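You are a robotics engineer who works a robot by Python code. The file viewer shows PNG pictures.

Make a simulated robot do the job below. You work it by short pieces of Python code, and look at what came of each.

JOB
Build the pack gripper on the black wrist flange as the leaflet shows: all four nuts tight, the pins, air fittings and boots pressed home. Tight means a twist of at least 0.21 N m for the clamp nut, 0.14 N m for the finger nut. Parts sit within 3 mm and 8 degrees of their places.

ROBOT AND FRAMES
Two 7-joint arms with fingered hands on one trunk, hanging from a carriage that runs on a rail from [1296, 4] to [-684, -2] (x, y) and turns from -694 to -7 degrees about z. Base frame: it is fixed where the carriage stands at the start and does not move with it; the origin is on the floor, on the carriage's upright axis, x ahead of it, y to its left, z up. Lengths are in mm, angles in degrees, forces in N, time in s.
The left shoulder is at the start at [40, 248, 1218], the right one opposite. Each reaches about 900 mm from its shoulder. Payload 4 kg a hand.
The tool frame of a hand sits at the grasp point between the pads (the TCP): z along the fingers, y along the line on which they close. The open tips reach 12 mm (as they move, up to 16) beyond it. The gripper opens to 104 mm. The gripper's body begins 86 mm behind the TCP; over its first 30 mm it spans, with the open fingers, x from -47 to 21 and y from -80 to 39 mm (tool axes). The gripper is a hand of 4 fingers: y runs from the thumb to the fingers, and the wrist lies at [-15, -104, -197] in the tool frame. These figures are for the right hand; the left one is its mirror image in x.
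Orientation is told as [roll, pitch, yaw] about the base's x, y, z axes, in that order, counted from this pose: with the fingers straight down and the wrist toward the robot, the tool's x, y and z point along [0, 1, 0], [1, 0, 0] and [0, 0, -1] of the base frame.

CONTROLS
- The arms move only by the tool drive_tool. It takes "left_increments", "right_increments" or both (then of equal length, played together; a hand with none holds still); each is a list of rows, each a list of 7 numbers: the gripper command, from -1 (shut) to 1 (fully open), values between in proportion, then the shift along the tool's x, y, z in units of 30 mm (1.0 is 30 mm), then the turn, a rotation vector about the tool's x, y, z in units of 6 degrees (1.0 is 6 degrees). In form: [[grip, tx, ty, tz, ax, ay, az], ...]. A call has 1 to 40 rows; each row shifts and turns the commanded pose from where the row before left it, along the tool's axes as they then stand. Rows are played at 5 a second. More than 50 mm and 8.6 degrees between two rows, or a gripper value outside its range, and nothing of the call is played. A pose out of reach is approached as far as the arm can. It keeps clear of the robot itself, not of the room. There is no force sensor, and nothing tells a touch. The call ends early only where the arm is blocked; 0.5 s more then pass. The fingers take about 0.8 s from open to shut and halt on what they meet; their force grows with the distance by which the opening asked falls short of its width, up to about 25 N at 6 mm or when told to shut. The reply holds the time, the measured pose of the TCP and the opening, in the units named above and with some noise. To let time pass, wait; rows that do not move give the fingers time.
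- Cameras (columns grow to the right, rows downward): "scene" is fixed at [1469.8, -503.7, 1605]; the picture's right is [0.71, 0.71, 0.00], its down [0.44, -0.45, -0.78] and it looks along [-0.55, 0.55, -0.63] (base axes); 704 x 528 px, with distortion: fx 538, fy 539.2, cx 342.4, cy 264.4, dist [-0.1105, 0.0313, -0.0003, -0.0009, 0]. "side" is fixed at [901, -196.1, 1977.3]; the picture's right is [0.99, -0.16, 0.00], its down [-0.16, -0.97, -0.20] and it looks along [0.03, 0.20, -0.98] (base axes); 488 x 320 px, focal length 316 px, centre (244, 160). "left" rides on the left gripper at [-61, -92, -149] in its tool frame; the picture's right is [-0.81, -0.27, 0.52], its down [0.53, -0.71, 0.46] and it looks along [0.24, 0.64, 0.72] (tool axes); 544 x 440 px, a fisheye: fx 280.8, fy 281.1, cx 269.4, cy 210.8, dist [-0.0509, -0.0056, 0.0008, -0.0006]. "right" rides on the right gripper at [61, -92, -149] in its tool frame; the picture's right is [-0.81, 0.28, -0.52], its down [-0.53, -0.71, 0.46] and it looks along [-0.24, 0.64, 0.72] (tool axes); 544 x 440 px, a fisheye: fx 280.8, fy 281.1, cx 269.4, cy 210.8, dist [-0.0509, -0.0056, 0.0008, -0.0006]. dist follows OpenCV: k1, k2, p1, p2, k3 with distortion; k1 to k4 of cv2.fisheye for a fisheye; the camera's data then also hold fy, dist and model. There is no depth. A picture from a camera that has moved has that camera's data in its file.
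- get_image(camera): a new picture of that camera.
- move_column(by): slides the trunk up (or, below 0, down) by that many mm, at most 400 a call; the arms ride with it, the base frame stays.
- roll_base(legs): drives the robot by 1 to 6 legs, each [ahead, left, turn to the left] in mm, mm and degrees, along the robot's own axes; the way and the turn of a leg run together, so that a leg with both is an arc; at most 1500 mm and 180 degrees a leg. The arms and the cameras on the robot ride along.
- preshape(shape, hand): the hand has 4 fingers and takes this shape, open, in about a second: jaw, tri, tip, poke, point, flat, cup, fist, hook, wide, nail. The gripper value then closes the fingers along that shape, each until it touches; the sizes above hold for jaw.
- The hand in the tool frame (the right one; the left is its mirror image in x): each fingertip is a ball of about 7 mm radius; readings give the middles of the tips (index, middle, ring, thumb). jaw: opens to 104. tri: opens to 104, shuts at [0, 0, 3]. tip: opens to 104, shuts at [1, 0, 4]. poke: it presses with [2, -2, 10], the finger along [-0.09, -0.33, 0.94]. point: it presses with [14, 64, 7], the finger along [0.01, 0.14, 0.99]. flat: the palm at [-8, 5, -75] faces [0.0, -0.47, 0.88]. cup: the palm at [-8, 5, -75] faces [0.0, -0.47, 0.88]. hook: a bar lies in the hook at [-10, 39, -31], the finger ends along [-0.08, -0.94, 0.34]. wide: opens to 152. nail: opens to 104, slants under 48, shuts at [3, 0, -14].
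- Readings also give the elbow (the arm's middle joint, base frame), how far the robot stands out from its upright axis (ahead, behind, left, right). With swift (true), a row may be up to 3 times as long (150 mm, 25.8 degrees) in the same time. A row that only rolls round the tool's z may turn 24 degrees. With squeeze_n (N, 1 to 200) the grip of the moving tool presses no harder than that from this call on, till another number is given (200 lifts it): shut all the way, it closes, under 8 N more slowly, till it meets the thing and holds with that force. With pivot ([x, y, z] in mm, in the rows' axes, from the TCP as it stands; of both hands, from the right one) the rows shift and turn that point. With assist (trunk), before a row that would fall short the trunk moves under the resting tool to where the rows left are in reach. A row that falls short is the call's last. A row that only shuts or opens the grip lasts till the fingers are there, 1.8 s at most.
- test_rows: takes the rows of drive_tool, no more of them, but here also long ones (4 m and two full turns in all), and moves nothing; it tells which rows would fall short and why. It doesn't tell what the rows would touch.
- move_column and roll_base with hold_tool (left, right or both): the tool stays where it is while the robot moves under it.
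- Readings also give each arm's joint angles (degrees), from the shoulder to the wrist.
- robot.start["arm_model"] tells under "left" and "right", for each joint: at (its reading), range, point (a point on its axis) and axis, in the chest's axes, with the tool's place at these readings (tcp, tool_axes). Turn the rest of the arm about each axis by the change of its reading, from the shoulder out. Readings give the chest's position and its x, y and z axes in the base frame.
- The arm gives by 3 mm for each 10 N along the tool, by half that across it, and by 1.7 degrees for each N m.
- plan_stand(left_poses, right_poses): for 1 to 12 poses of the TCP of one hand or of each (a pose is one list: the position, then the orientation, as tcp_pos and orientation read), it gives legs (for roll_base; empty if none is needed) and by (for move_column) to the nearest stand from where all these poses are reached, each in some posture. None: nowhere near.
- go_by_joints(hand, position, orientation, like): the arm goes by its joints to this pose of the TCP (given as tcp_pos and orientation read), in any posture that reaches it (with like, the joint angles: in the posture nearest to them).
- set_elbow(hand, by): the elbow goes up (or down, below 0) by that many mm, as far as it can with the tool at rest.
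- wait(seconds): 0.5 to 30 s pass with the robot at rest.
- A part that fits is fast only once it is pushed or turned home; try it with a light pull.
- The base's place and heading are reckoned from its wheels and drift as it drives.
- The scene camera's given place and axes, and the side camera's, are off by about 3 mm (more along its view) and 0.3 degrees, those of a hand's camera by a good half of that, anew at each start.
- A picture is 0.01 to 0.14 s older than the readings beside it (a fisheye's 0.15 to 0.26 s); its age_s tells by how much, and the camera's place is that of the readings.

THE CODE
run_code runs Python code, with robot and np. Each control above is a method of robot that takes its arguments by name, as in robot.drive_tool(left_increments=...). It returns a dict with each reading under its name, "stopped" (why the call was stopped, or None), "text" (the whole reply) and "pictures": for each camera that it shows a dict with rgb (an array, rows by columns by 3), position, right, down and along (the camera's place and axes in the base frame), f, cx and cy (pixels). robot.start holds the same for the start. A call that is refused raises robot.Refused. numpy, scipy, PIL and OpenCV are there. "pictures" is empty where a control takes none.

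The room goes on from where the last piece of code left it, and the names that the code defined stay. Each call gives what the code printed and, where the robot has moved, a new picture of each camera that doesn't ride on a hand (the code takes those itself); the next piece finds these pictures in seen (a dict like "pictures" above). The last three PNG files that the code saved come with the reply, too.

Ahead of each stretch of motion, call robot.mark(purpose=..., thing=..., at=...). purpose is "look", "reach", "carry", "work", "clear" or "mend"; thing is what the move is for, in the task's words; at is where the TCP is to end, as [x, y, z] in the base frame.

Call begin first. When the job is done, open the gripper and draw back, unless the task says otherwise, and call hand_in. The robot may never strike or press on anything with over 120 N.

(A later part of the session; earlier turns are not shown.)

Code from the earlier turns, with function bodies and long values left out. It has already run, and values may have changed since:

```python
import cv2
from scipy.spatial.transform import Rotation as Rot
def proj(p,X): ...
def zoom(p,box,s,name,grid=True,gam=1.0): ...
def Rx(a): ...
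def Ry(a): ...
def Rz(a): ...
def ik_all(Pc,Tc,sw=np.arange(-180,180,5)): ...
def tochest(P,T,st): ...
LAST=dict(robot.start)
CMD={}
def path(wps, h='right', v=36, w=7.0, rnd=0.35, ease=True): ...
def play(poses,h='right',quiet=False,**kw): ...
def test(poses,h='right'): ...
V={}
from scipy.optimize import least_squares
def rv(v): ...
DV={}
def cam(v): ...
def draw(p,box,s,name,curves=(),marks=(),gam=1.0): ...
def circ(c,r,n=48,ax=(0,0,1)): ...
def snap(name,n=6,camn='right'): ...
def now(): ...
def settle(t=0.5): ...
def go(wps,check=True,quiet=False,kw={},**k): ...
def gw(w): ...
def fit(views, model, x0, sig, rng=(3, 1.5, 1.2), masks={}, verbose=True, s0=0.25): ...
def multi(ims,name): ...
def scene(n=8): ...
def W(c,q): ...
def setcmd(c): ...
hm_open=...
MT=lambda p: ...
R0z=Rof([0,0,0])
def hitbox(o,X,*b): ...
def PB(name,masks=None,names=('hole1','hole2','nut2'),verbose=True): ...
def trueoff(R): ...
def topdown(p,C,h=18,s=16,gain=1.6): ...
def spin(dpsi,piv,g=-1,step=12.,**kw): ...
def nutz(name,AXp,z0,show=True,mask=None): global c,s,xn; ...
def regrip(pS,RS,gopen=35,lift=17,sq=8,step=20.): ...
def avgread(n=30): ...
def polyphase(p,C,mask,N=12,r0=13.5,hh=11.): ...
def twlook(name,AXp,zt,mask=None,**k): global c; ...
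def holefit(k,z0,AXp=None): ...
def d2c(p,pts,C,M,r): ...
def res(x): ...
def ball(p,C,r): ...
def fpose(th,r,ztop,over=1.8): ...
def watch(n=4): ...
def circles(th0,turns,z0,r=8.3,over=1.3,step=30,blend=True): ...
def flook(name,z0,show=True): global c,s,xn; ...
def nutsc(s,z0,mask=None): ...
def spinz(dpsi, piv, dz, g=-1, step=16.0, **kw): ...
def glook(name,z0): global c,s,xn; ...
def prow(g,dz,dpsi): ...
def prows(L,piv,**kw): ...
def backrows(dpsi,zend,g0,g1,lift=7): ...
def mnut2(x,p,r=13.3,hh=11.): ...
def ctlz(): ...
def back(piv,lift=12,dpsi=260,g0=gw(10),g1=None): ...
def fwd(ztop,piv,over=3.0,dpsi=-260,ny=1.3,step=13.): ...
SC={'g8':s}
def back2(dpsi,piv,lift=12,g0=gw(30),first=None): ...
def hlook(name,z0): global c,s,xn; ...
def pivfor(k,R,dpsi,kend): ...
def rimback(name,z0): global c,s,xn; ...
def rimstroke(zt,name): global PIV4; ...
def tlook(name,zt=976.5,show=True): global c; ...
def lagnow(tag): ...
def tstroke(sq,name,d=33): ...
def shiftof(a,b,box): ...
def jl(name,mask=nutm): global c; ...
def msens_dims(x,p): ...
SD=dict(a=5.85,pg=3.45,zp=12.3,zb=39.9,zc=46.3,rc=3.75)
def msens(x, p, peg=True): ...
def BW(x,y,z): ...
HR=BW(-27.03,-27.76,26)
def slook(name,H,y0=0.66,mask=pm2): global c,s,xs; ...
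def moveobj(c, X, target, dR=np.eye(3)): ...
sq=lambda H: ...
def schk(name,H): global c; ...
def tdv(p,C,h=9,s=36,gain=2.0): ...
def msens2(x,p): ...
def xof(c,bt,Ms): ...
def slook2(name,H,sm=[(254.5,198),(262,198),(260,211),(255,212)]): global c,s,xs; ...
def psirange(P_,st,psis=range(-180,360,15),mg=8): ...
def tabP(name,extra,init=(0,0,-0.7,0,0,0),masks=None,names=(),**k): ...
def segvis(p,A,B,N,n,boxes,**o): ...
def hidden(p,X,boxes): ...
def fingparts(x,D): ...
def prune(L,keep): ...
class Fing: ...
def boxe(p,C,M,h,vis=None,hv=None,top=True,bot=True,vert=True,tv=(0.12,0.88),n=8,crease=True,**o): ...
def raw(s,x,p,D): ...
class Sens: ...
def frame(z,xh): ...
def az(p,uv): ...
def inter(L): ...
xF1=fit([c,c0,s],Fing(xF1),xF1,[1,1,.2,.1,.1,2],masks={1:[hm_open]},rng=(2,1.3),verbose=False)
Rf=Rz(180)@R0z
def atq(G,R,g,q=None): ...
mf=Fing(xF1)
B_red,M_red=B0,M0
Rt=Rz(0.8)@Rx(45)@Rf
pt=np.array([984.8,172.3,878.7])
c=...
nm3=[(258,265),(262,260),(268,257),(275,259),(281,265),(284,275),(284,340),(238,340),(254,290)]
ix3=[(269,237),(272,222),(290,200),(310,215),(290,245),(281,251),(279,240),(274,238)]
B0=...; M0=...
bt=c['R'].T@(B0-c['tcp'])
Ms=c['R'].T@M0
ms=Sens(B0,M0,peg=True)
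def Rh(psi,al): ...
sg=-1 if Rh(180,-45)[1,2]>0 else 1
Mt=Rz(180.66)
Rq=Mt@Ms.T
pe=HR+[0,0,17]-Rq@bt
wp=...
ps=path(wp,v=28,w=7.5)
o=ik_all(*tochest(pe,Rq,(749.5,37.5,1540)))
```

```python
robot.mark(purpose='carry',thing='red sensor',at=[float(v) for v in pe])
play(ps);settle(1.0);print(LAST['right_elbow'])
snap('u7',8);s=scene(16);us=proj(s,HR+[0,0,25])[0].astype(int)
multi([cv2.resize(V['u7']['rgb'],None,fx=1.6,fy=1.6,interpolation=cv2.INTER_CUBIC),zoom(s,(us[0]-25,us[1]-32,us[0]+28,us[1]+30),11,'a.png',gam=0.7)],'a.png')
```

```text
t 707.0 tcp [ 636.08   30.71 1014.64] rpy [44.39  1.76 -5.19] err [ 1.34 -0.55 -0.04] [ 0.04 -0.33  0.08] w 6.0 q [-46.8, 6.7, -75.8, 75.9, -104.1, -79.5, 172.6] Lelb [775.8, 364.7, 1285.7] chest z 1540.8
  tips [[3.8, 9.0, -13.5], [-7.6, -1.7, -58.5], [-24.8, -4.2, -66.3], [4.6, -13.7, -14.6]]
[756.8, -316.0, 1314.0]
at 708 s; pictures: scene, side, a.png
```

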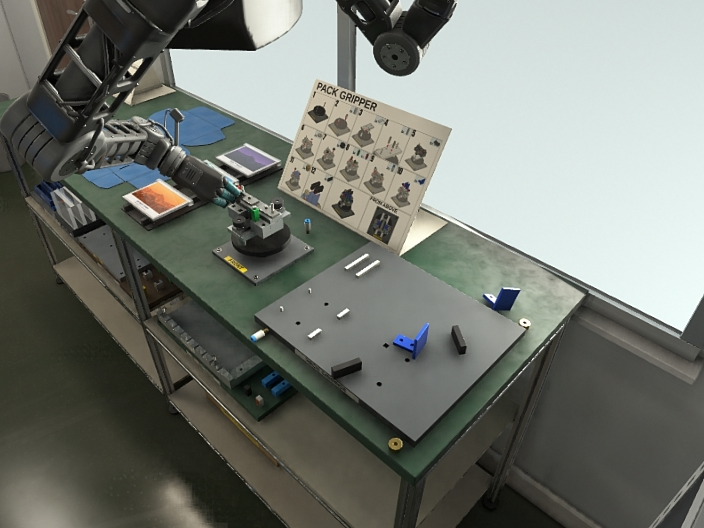

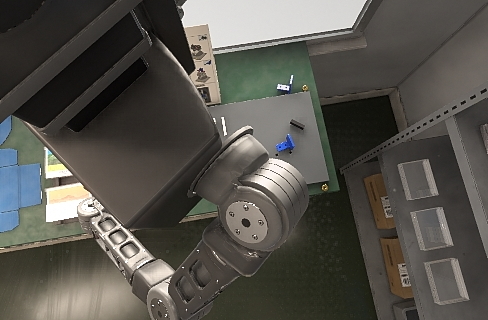

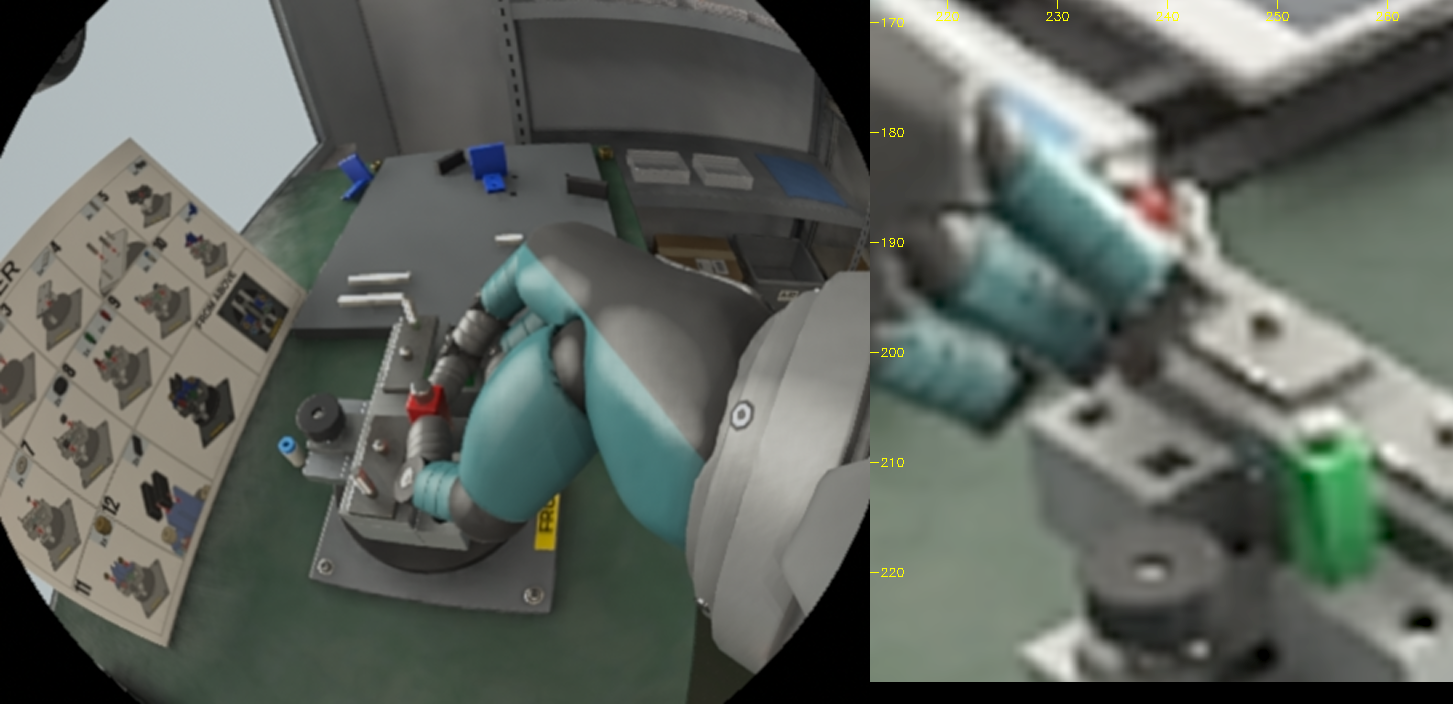

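```python
hmN=[(250,238),(268,232),(280,200),(300,180),(335,135),(544,150),(544,440),(430,440),(425,330),(300,345),(262,325),(245,305),(252,270)]
c=PB('u7',masks=[hmN],names=())
B0=W(c,bt);M0=c['R']@Ms;print('pred',B0-HR)
smask=[(205,165),(224,173),(241.5,190),(241,195),(234.5,197),(235,203),(222,210),(205,200)]
def rfit(c,s,B0,M0,sig=[1.5,1.5,1,3,3,3],smask=smask,verbose=True):
    for it in range(2):
        ms=Sens(B0,M0,peg=True);x=fit([c,s] if s is not None else [c],ms,np.r_[B0,0,0,0],sig,masks={0:[nm3,ix3],1:[smask]},rng=(2,1.5,1.2),verbose=verbose and it==1);B0,M0=ms.pose(x)
    print('bottom-hole',B0-HR,'axis',M0[:,2],'yaw',np.degrees(np.arctan2(M0[1,0],M0[0,0]))%90,'in tool',c['R'].T@(B0-c['tcp']));return B0,M0
def rshow(c,s,B0,M0):
    ms=Sens(B0,M0,peg=True);x=np.r_[B0,0,0,0];us=proj(s,HR+[0,0,20])[0].astype(int)
    multi([draw(c,(240,220,300,295),8,'a.png',[q[0] for q in ms(x,c)],gam=0.6),draw(s,(us[0]-14,us[1]-20,us[0]+14,us[1]+14),18,'a.png',[q[0] for q in ms(x,s)]+[(sq(HR),(0,255,255))],gam=0.6),zoom(s,(us[0]-12,us[1]-20,us[0]+10,us[1]+14),18,'a.png',gam=0.6)],'a.png')
B1,M1=rfit(c,None,B0,M0);B2,M2=rfit(c,s,B0,M0);rshow(c,s,B2,M2)
```

```text
u7 dv [ 1.64  0.46 -0.65  0.07  0.04 -0.08] sd [0.19 0.2  0.35] edges 144 0.19 pts {} tcp [ 637.63   30.93 1014.17] rpy [44.35  1.88 -5.2 ]
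pred [ 2.97 -0.33 16.48]
fit [636.71  29.02 992.83   0.94   0.41  -1.14] sd [0.91 0.5  0.77 0.7  1.11 1.34] n [10, 0, 10, 10, 0, 0, 3, 10, 0, 0, 0, 16] med|r| [0.15, None, 0.13, 0.08, None, None, 0.31, 0.25, None, None, None, 0.24]
bottom-hole [ 2.54  1.56 16.47] axis [-0.01 -0.03  1.  ] yaw 87.31108564540008 in tool [-16.35  -0.04  13.88]
fit [637.87  28.71 991.83   0.25  -0.27  -0.48] sd [0.62 0.31 0.26 0.45 0.85 1.54] n [10, 1, 8, 10, 0, 0, 4, 9, 0, 0, 0, 17, 0, 3, 0, 0, 3, 10, 0, 4, 8, 8, 0, 0, 2, 7] med|r| [0.14, 0.03, 0.2, 0.29, None, None, 0.57, 0.32, None, None, None, 0.22, None, 1.26, None, None, 0.08, 0.29, None, 0.49, 0.67, 0.09, None, None, 0.31, 0.2]
bottom-hole [ 3.69  1.26 15.47] axis [-0.02 -0.02  1.  ] yaw 89.74883418317896 in tool [-17.16   1.17  14.42]
at 708 s; pictures: a.png
```

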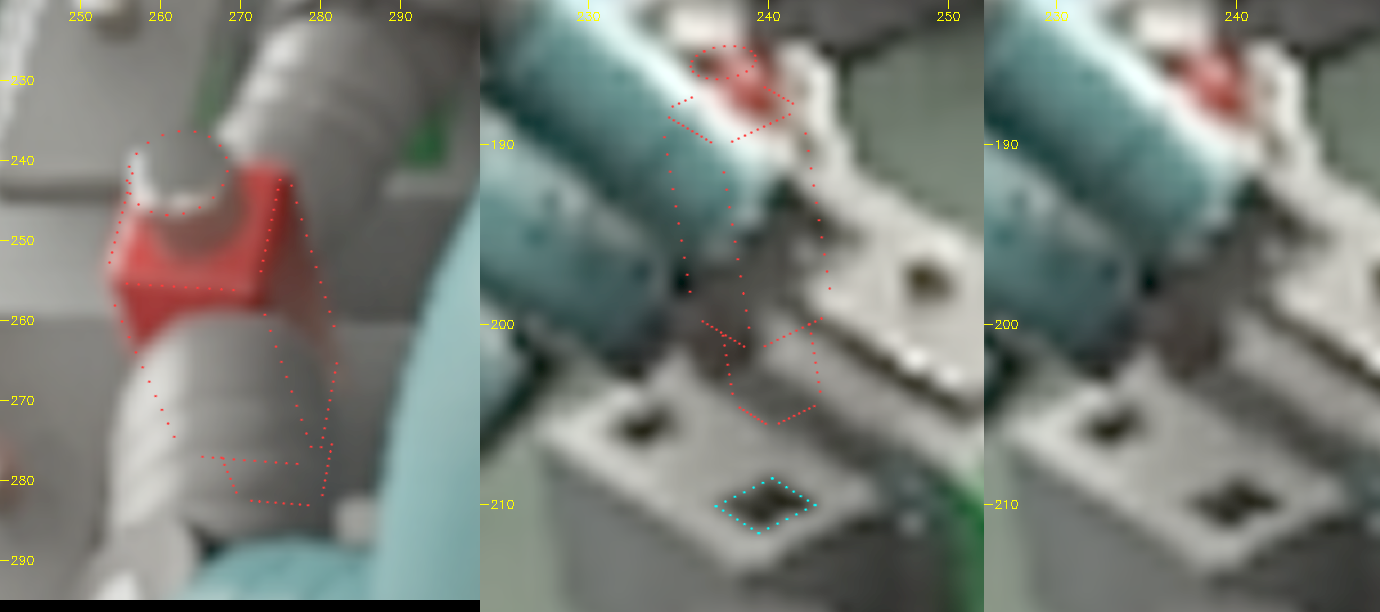

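```python
s=scene(40)
tp=[W(c,q) for q in LAST['right_fingertips']]
q=dict(s);q['rgb']=np.clip((s['rgb'].astype(float)-10)*2.0,0,255).astype(np.uint8)
a=draw(q,(222,176,252,214),20,'a.png',[(ball(s,t,5.5),(0,255,0)) for t in tp],gam=0.8)
rr=s['rgb'].astype(float);red=np.clip((rr[...,0]-rr[...,1]+8)*8,0,255).astype(np.uint8);q2=dict(s);q2['rgb']=np.dstack([red]*3)
b=zoom(q2,(222,176,252,214),20,'a.png');multi([a,b],'a.png')
q=dict(c);q['rgb']=np.clip((c['rgb'].astype(float)-10)*1.6,0,255).astype(np.uint8)
multi([zoom(q,(240,220,300,300),10,'b.png',gam=0.8),zoom(cam('u6'),(240,220,300,300),10,'b.png',gam=0.6)],'b.png')
```

```text
at 708 s; pictures: a.png, b.png
```

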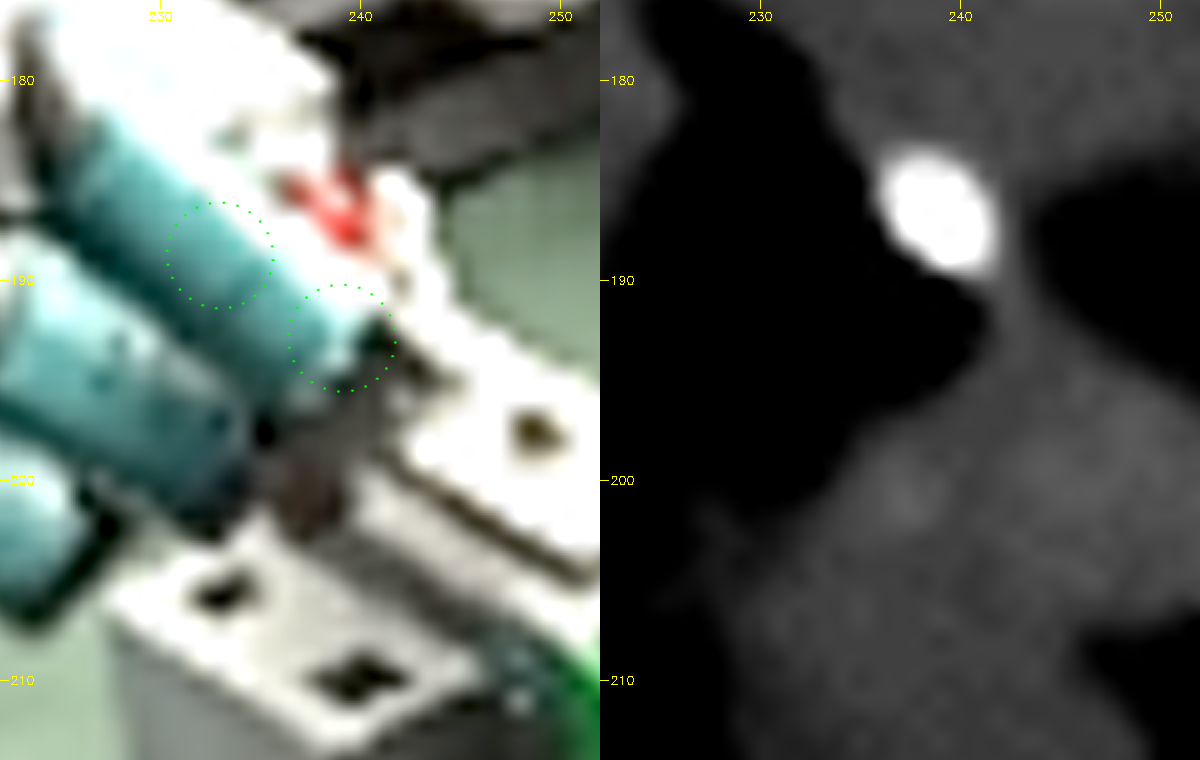

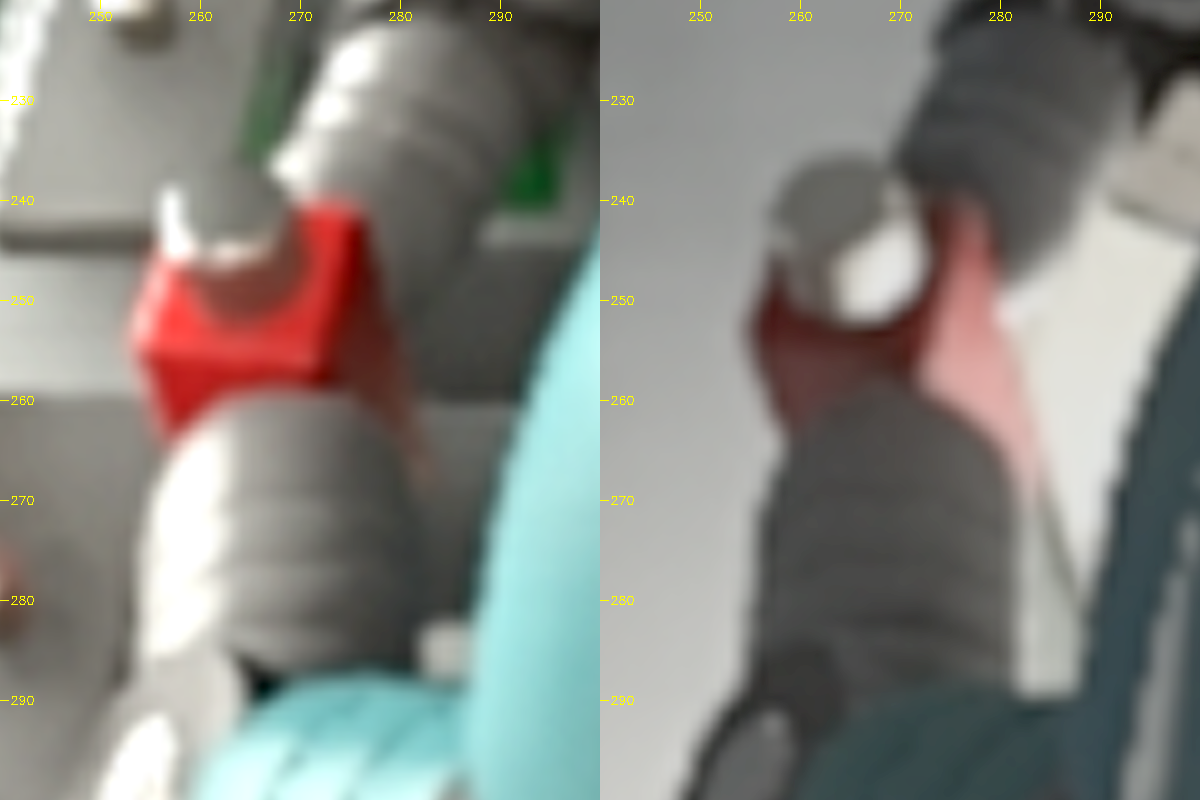

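```python
Mb=M2@Rz(-np.degrees(np.arctan2(M2[1,0],M2[0,0]))//90*0);a=SD['a']
Mw=Rz(0.66)   # world-aligned sensor axes for naming corners
def pts(x):
    B=x[:3];M=rv(x[3:])@Mw;f=lambda *q:B+M@np.array(q,float)
    r=[(proj(c,f(-a,a,39.9))[0]-(253.3,255))/.5,(proj(c,f(-a,-a,39.9))[0]-(272.5,257.3))/.5,(proj(c,f(a,-a,39.9))[0]-(276,240.2))/.5,(proj(c,f(0,0,46.3))[0]-(262.4,241))/.5,(proj(c,f(a,-a,12.3))[0]-(283.4,268.5))/np.array([.5,1.5]),
       (proj(s,f(0,0,0))[0]-(237.3,201.6))/.25,(proj(s,f(0,0,46.3))[0]-(236.2,183.7))/1.0]
    return np.concatenate(r)
sol=least_squares(pts,np.r_[B2,0,0,0]);x=sol.x;print(x[:3]-HR,x[3:],sol.fun.round(1),np.sqrt(np.diag(np.linalg.inv(sol.jac.T@sol.jac))))
B3=x[:3];M3=rv(x[3:])@Mw
print('top in tool',c['R'].T@(B3+39.9*M3[:,2]-c['tcp']))
smask2=[(205,165),(224,173),(244,190),(243,196),(240,198.3),(234.8,198.3),(234.5,204),(222,210),(205,200)]
B4,M4=rfit(c,s,B3,M3,sig=[1,1,1,2,2,2],smask=smask2);rshow(c,s,B4,M4);print('top in tool',c['R'].T@(B4+39.9*M4[:,2]-c['tcp']))
```

```text
[-3.38 -1.23 20.3 ] [ 0.22  3.92 -1.04] [-1.1  0.9  0.  -1.5  0.8  1.   0.2 -0.2 -0.  -0.6  0.2  0.2 -0.6 -0.4] [0.67 0.39 0.59 0.57 1.26 1.33]
top in tool [ 11.75  -4.38 -19.52]
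fit [630.78  26.16 995.69  -0.11   0.22  -0.62] sd [0.44 0.29 0.32 0.42 0.7  1.26] n [10, 10, 0, 10, 0, 10, 1, 0, 0, 0, 0, 0, 14, 6, 0, 4, 0, 1, 0, 0, 0, 0, 8, 8, 7, 2, 6] med|r| [0.14, 0.17, None, 0.19, None, 0.27, 0.63, None, None, None, None, None, 0.48, 0.26, None, 0.04, None, 1.31, None, None, None, None, 0.15, 0.22, 0.11, 0.87, 0.33]
bottom-hole [-3.39 -1.29 19.33] axis [0.08 0.02 1.  ] yaw 88.05808752085413 in tool [-16.9   -5.78   9.6 ]
top in tool [ 11.61  -3.83 -18.24]
at 708 s; pictures: a.png
```

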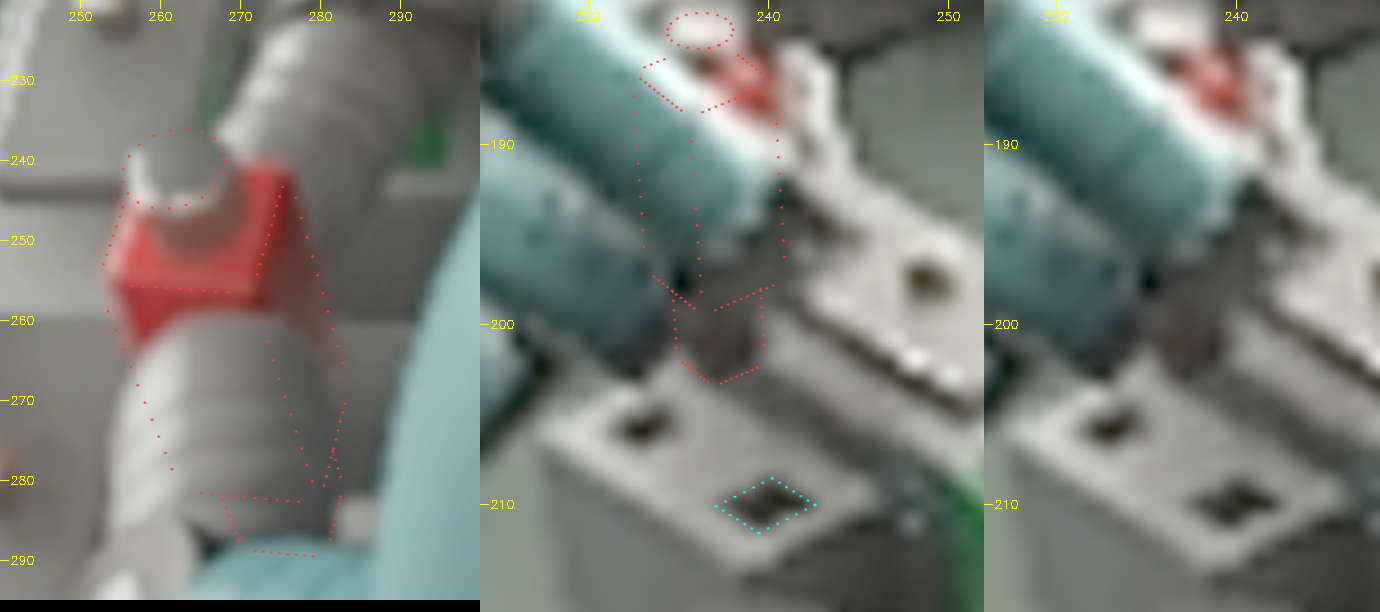

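```python
Bm=(B3+B4)/2;Mm=Rot.from_matrix([M3,M4 if M4[0,0]>0 else M4@Rz(180)]).mean().as_matrix();print(Mm)
setcmd(c);bt=c['R'].T@(Bm-c['tcp']);Ms=c['R'].T@Mm
Rq=Mw@Ms.T;pe=HR+[0,0,5]-Rq@bt;print(np.degrees(Rot.from_matrix(Rq@c['R'].T).as_rotvec()))
go([(pe+[0,0,4],Rq,-1),(pe,Rq,-1)],v=6,w=2.5);settle(1.0)
def rlook(name,sig=[1,1,.7,1.2,1.2,1.5]):
    global c,s,B4,M4
    snap(name,8);s=scene(30);c=PB(name,masks=[hmN],names=(),verbose=False)
    B0=W(c,bt);M0=c['R']@Ms;print('pred',B0-HR,M0[:,2],'read-ctl',now()[0]-ctlz(),LAST['right_fingertips'][0],LAST['right_fingertips'][3])
    d=proj(s,W(c,[7,42,-45]))[0]-proj(s,W(cam('u7'),[7,42,-45]))[0]
    B4,M4=rfit(c,s,B0,M0,sig=sig,smask=[tuple(np.array(q)+d) for q in smask2],verbose=False);rshow(c,s,B4,M4)
rlook('u8')
```

```text
[[ 1.    0.02  0.08]
 [-0.02  1.    0.01]
 [-0.08 -0.01  1.  ]]
[ 0.39 -4.34  1.8 ]
t 709.3 tcp [ 636.77   32.55 1002.07] rpy [44.86 -2.39 -3.17] err [-2.71  0.29  2.22] [-0.2   0.04  0.22] w 6.0 q [-38.6, 6.0, -85.1, 70.2, -97.4, -86.9, 172.2] Lelb [777.7, 367.6, 1286.0] chest z 1540.3
  tips [[3.8, 9.0, -13.5], [-7.6, -1.7, -58.5], [-24.8, -4.2, -66.3], [2.6, -12.7, -14.6]]
pred [-0.14  0.09  4.67] [0. 0. 1.] read-ctl [-0.48  0.07  1.47] [3.8, 9.0, -13.5] [2.6, -12.7, -14.6]
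bottom-hole [-0.4   0.2   4.91] axis [ 0. -0.  1.] yaw 0.5396226891300534 in tool [-16.28  -6.05   9.17]
at 710 s; pictures: scene, side, a.png
```

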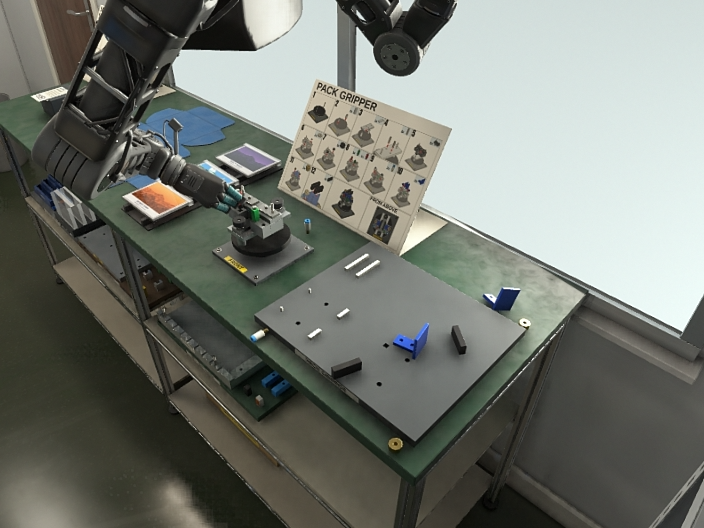

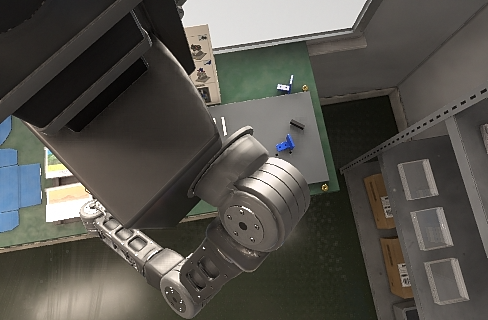

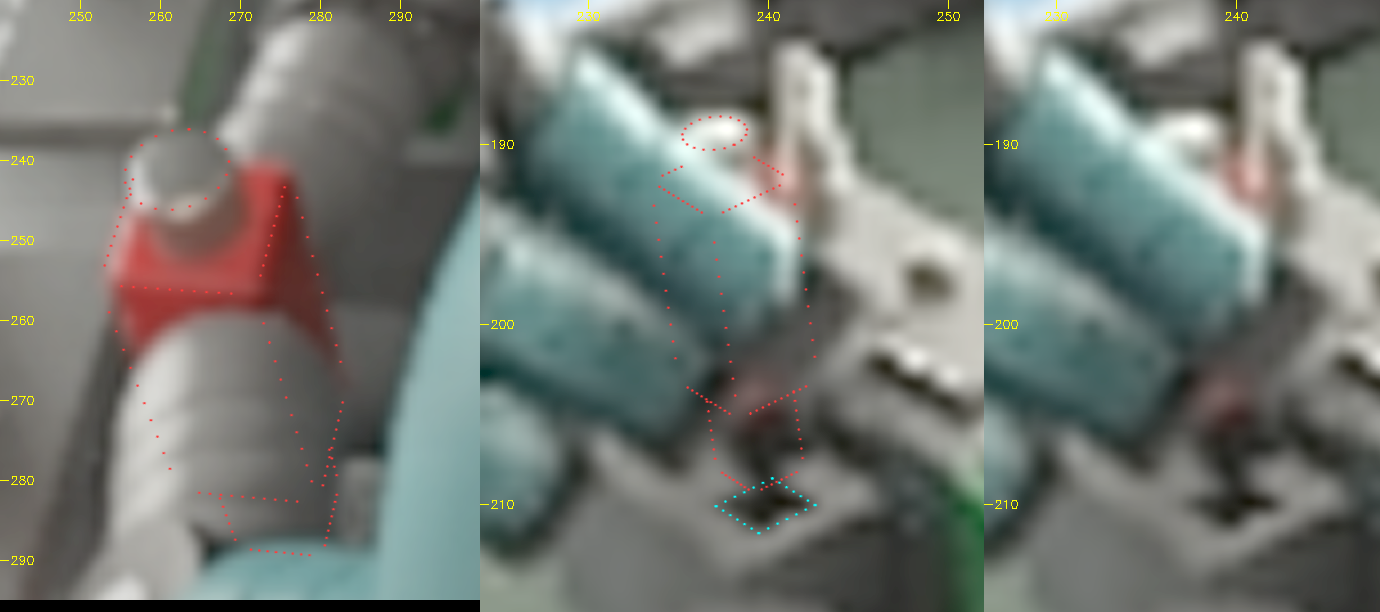

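```python
setcmd(c);p0,Rq,_=CMD['right']
play([(p0+[0.3,-0.15,z],Rq,-1.) for z in(-1.8,-3.8,-5.5,-7)],quiet=True);settle(1.0);rlook('u9');print(c['tcp']-CMD['right'][0],LAST['right_joint angles'])
```

```text
pred [ 0.93 -3.14 -0.64] [-0.    0.01  1.  ] read-ctl [ 0.48 -1.43  0.77] [4.0, 7.9, -14.2] [2.6, -12.7, -14.6]
bottom-hole [ 1.94 -2.32  0.14] axis [-0.03 -0.03  1.  ] yaw 0.5007630698776463 in tool [-15.4   -4.79   9.36]
[ 0.64 -2.9   1.68] [-34.8, 6.2, -90.0, 69.2, -92.5, -89.7, 172.3]
at 712 s; pictures: scene, side, a.png
```

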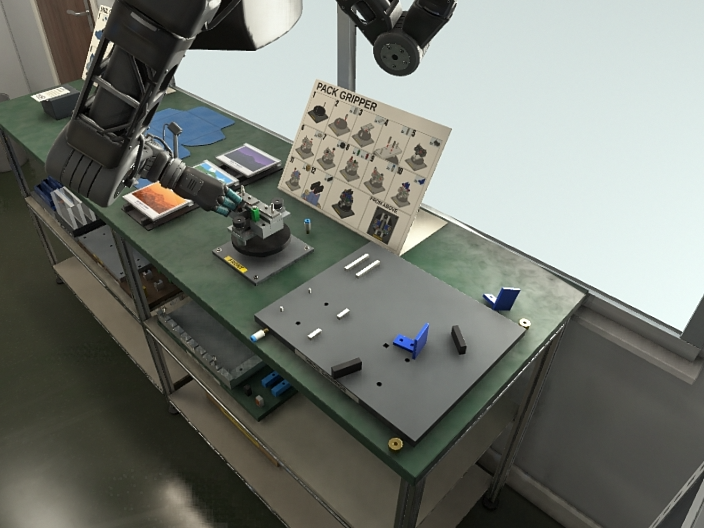

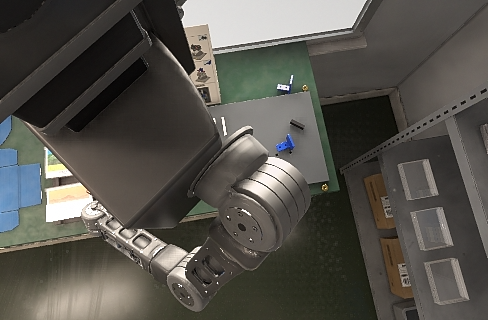

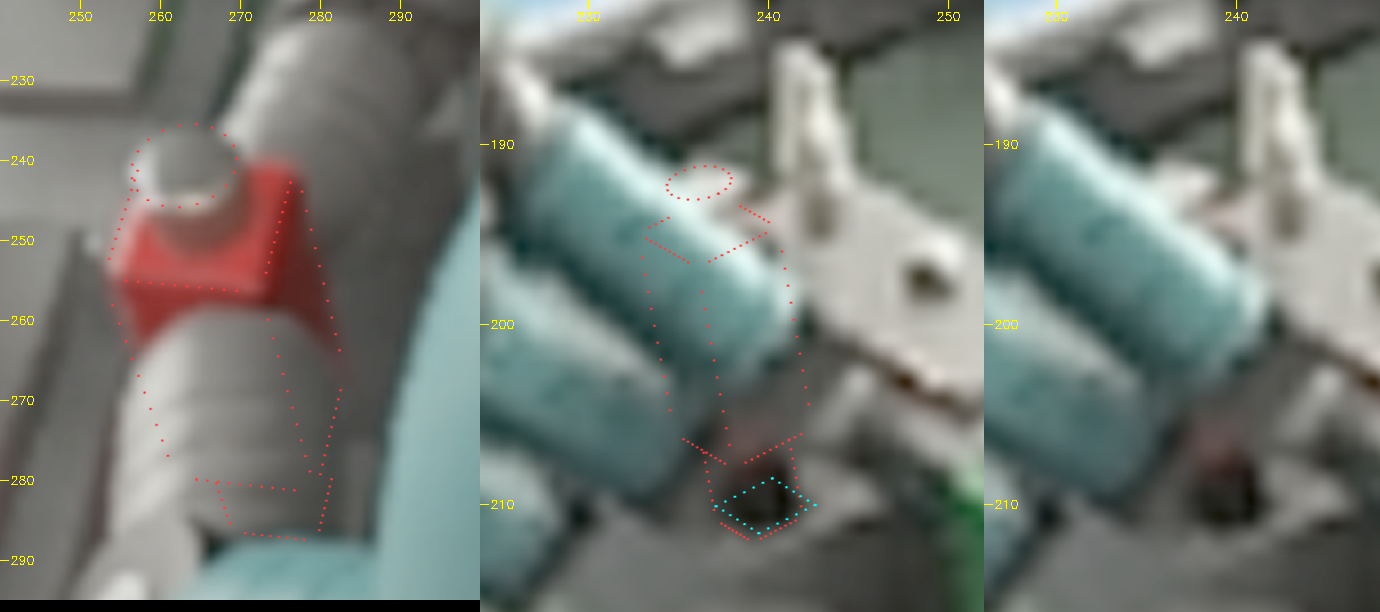

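```python
setcmd(c);p0,Rq,_=CMD['right'];bt=0.5*bt+0.5*c['R'].T@(B4-c['tcp']);e=W(c,bt)-HR;print(e)
play([(p0+[0,0.3,1.3],Rq,-1.),(p0+[-e[0],-e[1],1.3],Rq,-1.)],quiet=True);settle(1.0);rlook('u10');print(c['tcp']-CMD['right'][0],LAST['right_joint angles'])
```

```text
[ 1.44 -2.73 -0.25]
pred [ 0.53 -0.24  0.69] [-0.    0.01  1.  ] read-ctl [ 0.34 -0.13  0.96] [4.0, 7.9, -14.2] [2.6, -12.7, -14.6]
bottom-hole [ 1.24 -0.45  0.3 ] axis [-0.03  0.    1.  ] yaw 1.114132043746339 in tool [-16.39  -4.59   9.49]
[ 0.49 -0.26 -0.34] [-34.8, 5.9, -90.0, 69.2, -92.5, -89.7, 172.1]
at 714 s; pictures: scene, side, a.png
```

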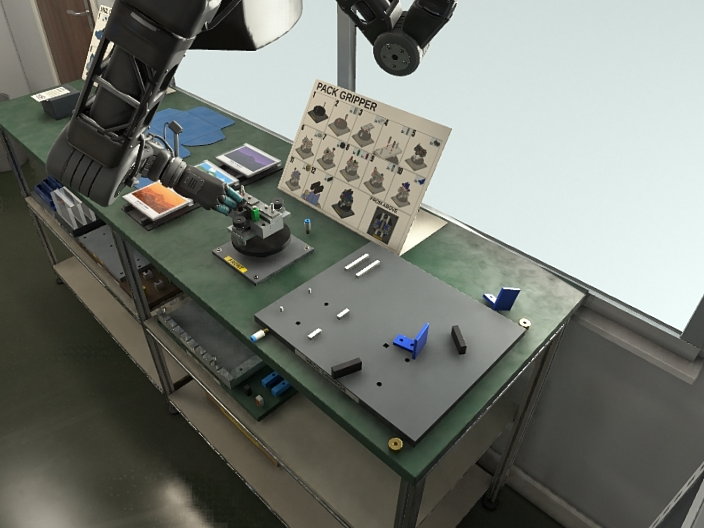

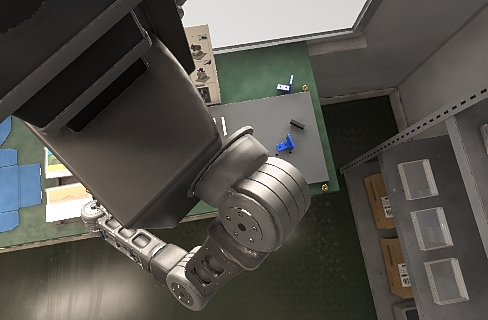

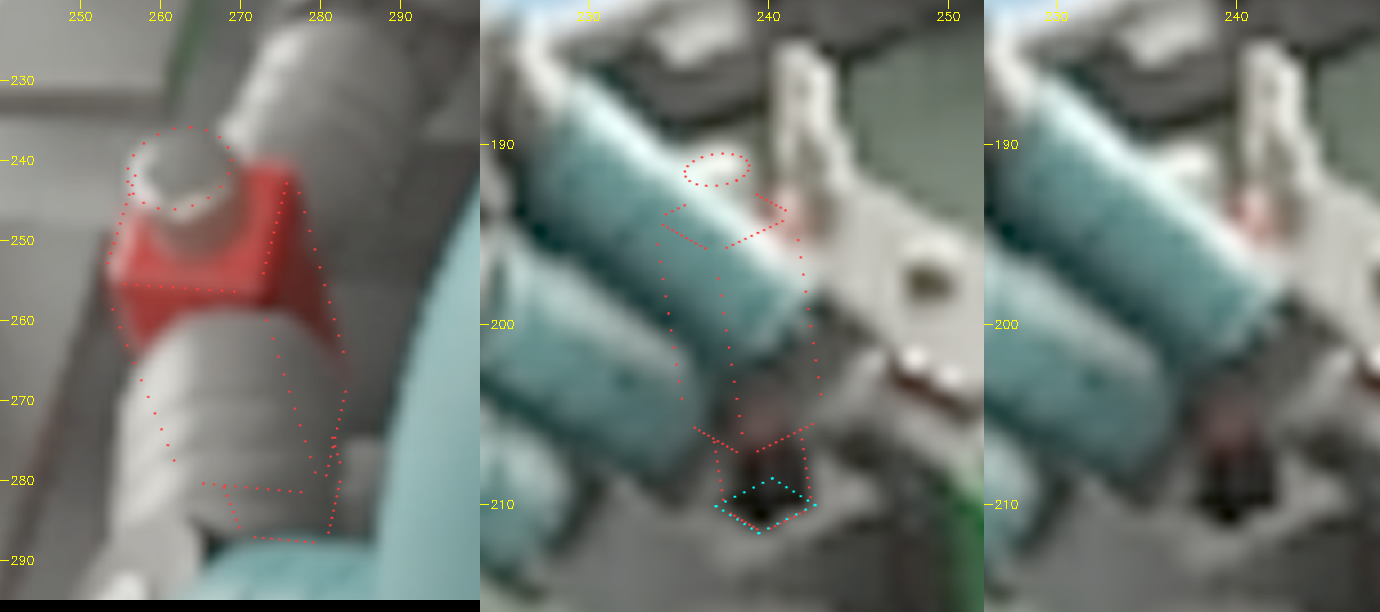

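```python
setcmd(c);p0,Rq,_=CMD['right']
play([(p0+[-0.2,0.6,0],Rq,-1.),(p0+[-0.2,0.6,-1.5],Rq,-1.),(p0+[-0.2,0.6,-3.2],Rq,-1.)],quiet=True);settle(1.0);rlook('u11');print(c['tcp']-CMD['right'][0],LAST['right_joint angles'])
```

```text
pred [ 0.43  1.13 -2.09] [-0.    0.01  1.  ] read-ctl [ 1.3  -0.37  0.44] [4.0, 7.4, -14.2] [3.4, -12.1, -15.1]
bottom-hole [-0.04  1.01 -1.48] axis [-0.02 -0.01  1.  ] yaw 0.7592899368698884 in tool [-15.63  -5.72   8.76]
[0.13 0.79 0.41] [-33.8, 5.5, -91.2, 68.5, -91.2, -90.4, 172.3]
at 716 s; pictures: scene, side, a.png
```

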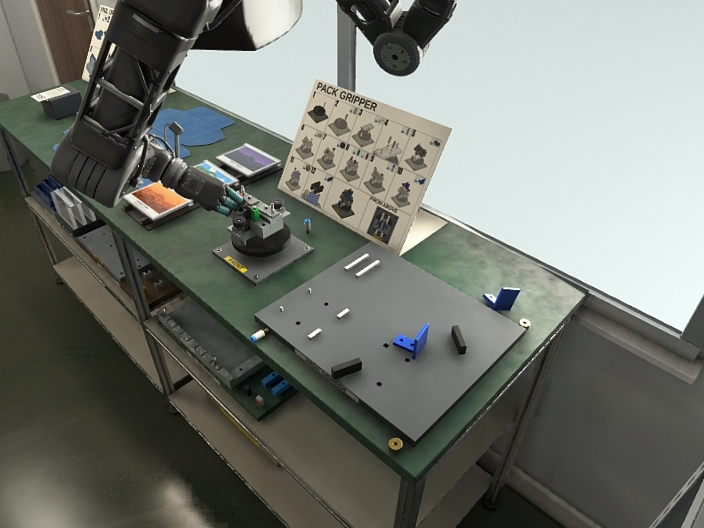

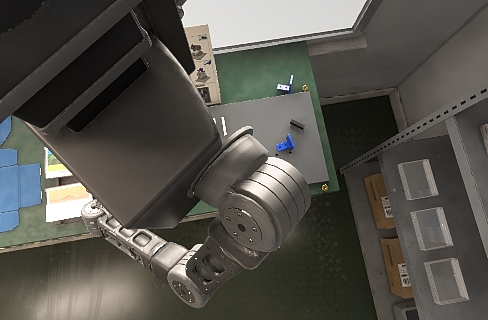

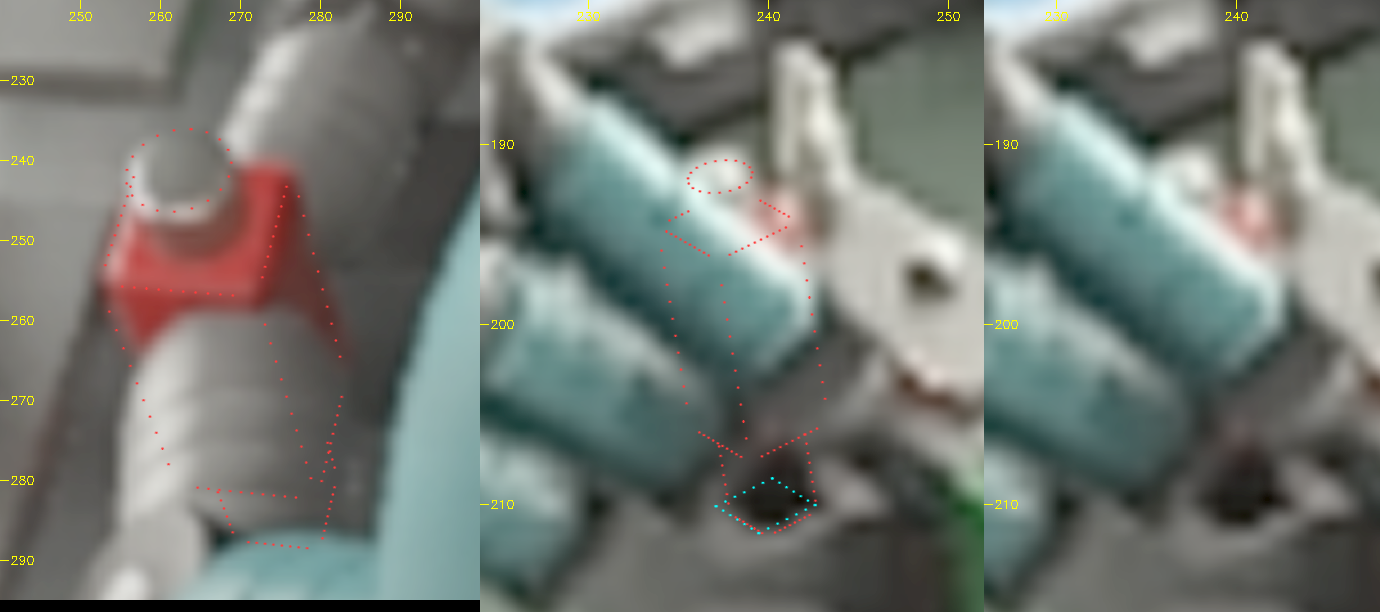

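```python
setcmd(c);p0,Rq,_=CMD['right']
play([(p0+[0,-0.5,z],Rq,-1.) for z in(-1.3,-2.7,-4)],quiet=True);settle(1.0);rlook('u12');print(c['tcp']-CMD['right'][0],LAST['right_joint angles'])
```

```text
pred [ 0.85 -0.72 -2.97] [-0.    0.01  1.  ] read-ctl [-0.62 -0.55  2.53] [4.5, 7.1, -12.9] [3.8, -11.9, -16.2]
bottom-hole [ 3.01  0.8  -3.07] axis [-0.03 -0.02  1.  ] yaw 89.12529135339749 in tool [-14.94  -3.22  10.6 ]
[ 0.41 -1.4   3.13] [-31.8, 5.5, -94.1, 68.3, -88.4, -92.2, 172.8]
at 718 s; pictures: scene, side, a.png
```

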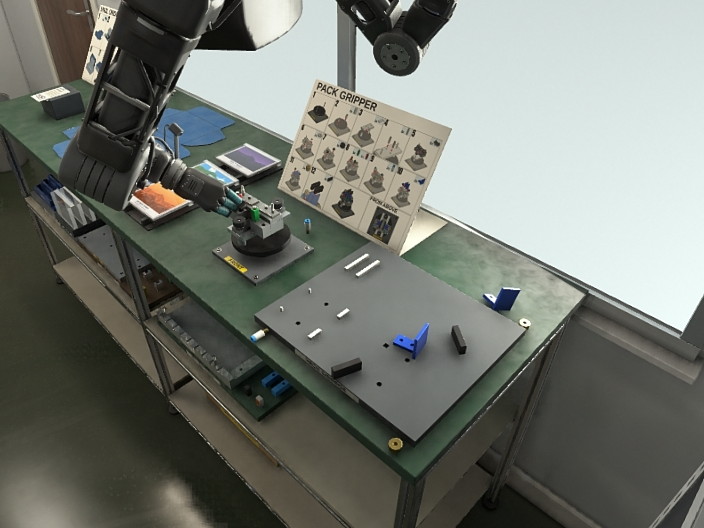

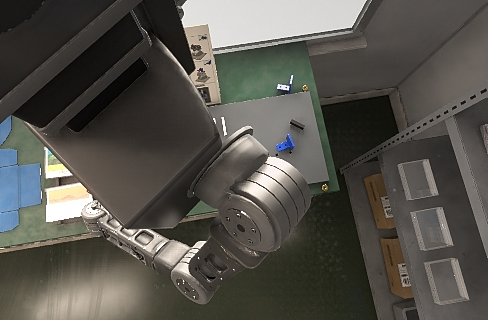

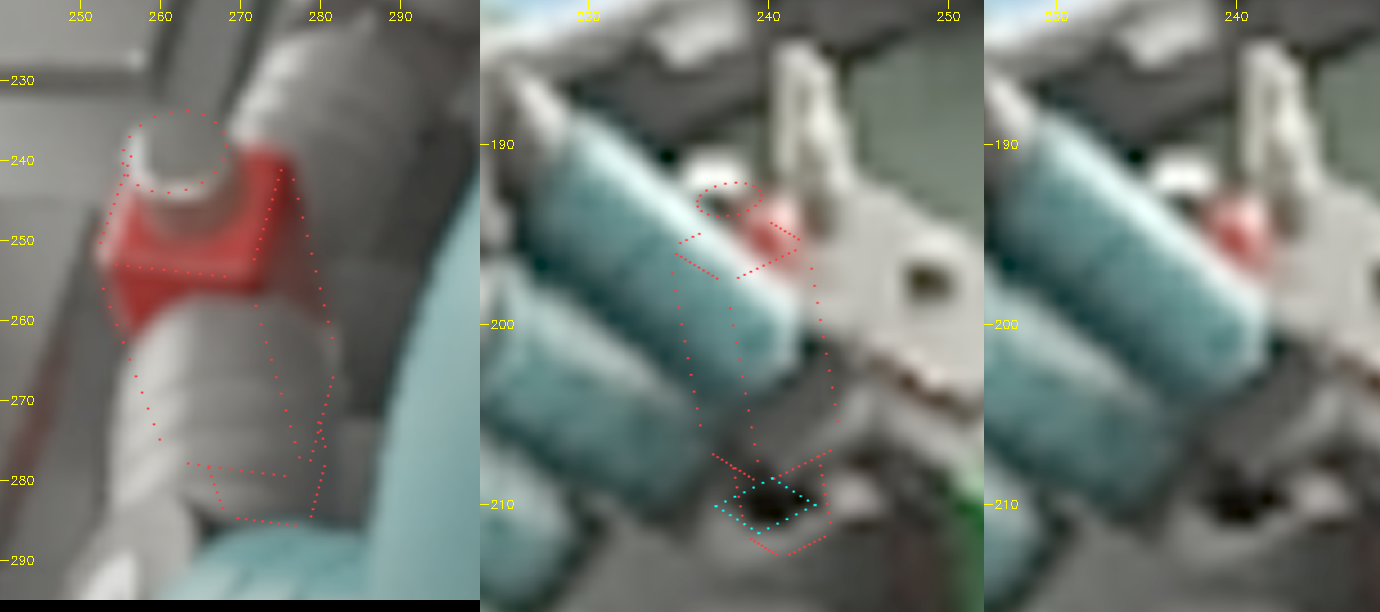

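```python
s=scene(40);SC['u12']=s
q=dict(s);q['rgb']=np.clip((s['rgb'].astype(float)-10)*2.6,0,255).astype(np.uint8)
a_=draw(q,(230,200,250,216),32,'b.png',[(sq(HR),(0,255,255))],gam=0.8)
b_=zoom(s,(230,186,248,202),32,'b.png',gam=1.3);multi([a_,b_],'b.png')
pegm=[(225,203),(255,203),(255,225),(225,225)]
smk=[(205,170),(229,186),(233,191),(243,199),(246,203),(205,210)]
for k in('u12',):
    c=cam(k);B0=HR+[0.5,0.5,0];M0=Mw.copy()
    for it in range(3):
        ms=Sens(B0,M0,peg=False);x=fit([c,s],ms,np.r_[B0,0,0,0],[2,2,0.15,3,3,3],masks={0:[[(u,v-2) for u,v in nm3],[(u,v-2) for u,v in ix3]],1:[smk,pegm]},rng=(2,1.5,1.2),verbose=it==2);B0,M0=ms.pose(x)
    print(k,B0-HR,M0[:,2],np.degrees(np.arctan2(M0[1,0],M0[0,0])),'top',B0+46.3*M0[:,2]-HR);rshow(c,s,B0,M0)
```

```text
fit [635.26  30.68 976.16   1.98  -0.45   0.2 ] sd [1.19 0.56 0.13 0.74 1.49 1.54] n [10, 10, 0, 10, 0, 1, 4, 0, 14, 7, 0, 0, 0, 0, 0, 1, 0, 0, 15] med|r| [0.45, 0.3, None, 0.12, None, 0.08, 0.77, None, 0.33, 0.94, None, None, None, None, None, 0.63, None, None, 0.07]
u12 [ 1.08  3.22 -0.2 ] [-0.04 -0.11  0.99] 0.6409379661205945 top [-0.6  -1.86 45.79]
at 718 s; pictures: b.png, a.png
```

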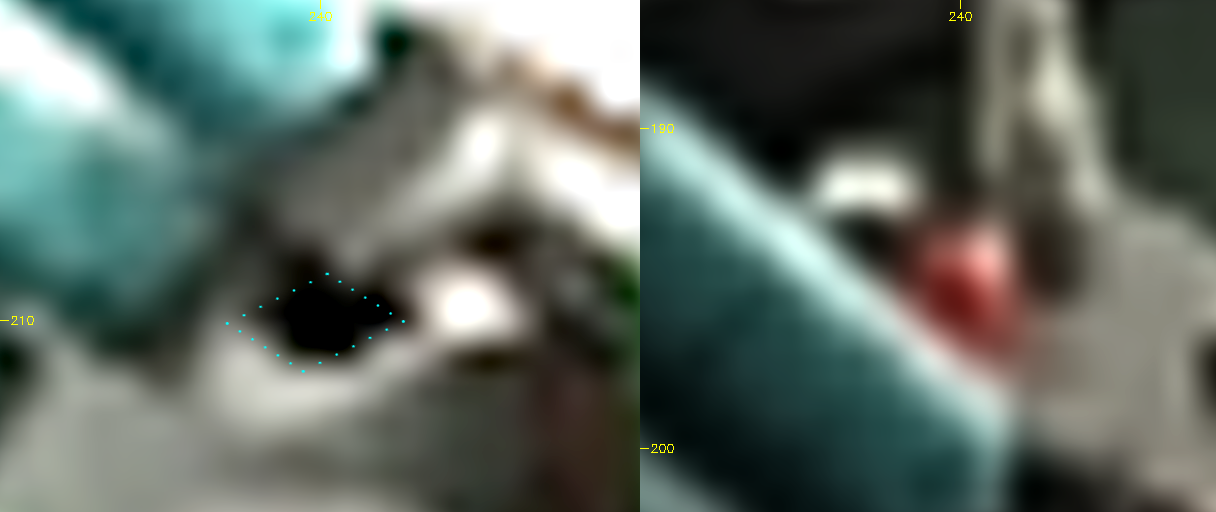

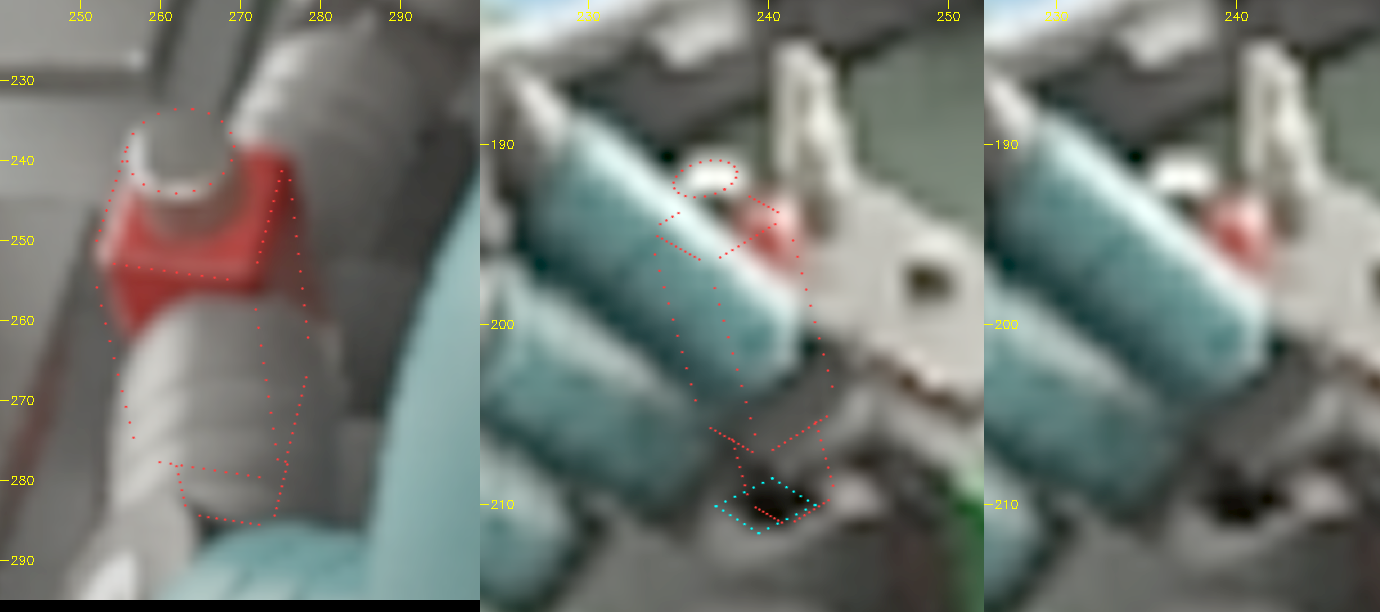

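```python
p0,Rq,_=CMD['right']
play([(p0+[0,0,1.0],Rq,-1.),(p0+[0,0,2.0],Rq,-1.)],quiet=True);settle(1.0)
def rl2(name):
    global c,s
    snap(name,8);s=scene(40);SC[name]=s;c=PB(name,masks=[hmN],names=(),verbose=False)
    print('pred',W(c,bt)-HR,'read-ctl',now()[0]-ctlz(),LAST['right_fingertips'][0],LAST['right_fingertips'][3],LAST['right_joint angles'])
    q=dict(s);q['rgb']=np.clip((s['rgb'].astype(float)-10)*2.6,0,255).astype(np.uint8)
    multi([zoom(c,(245,225,290,290),8,'b.png',gam=0.6),draw(q,(232,200,248,216),32,'b.png',[(sq(HR),(0,255,255))],gam=0.8),draw(s,(231,186,245,202),32,'b.png',[circ(HR+[0,0,46.3],3.75,16)],gam=1.3)],'b.png')
rl2('u13')
```

```text
pred [ 0.83 -0.76 -2.3 ] read-ctl [-0.2   0.66 -0.3 ] [4.5, 7.1, -12.9] [2.7, -12.3, -16.7] [-31.9, 5.6, -94.0, 68.5, -88.4, -92.2, 172.5]
at 719 s; pictures: scene, side, b.png
```

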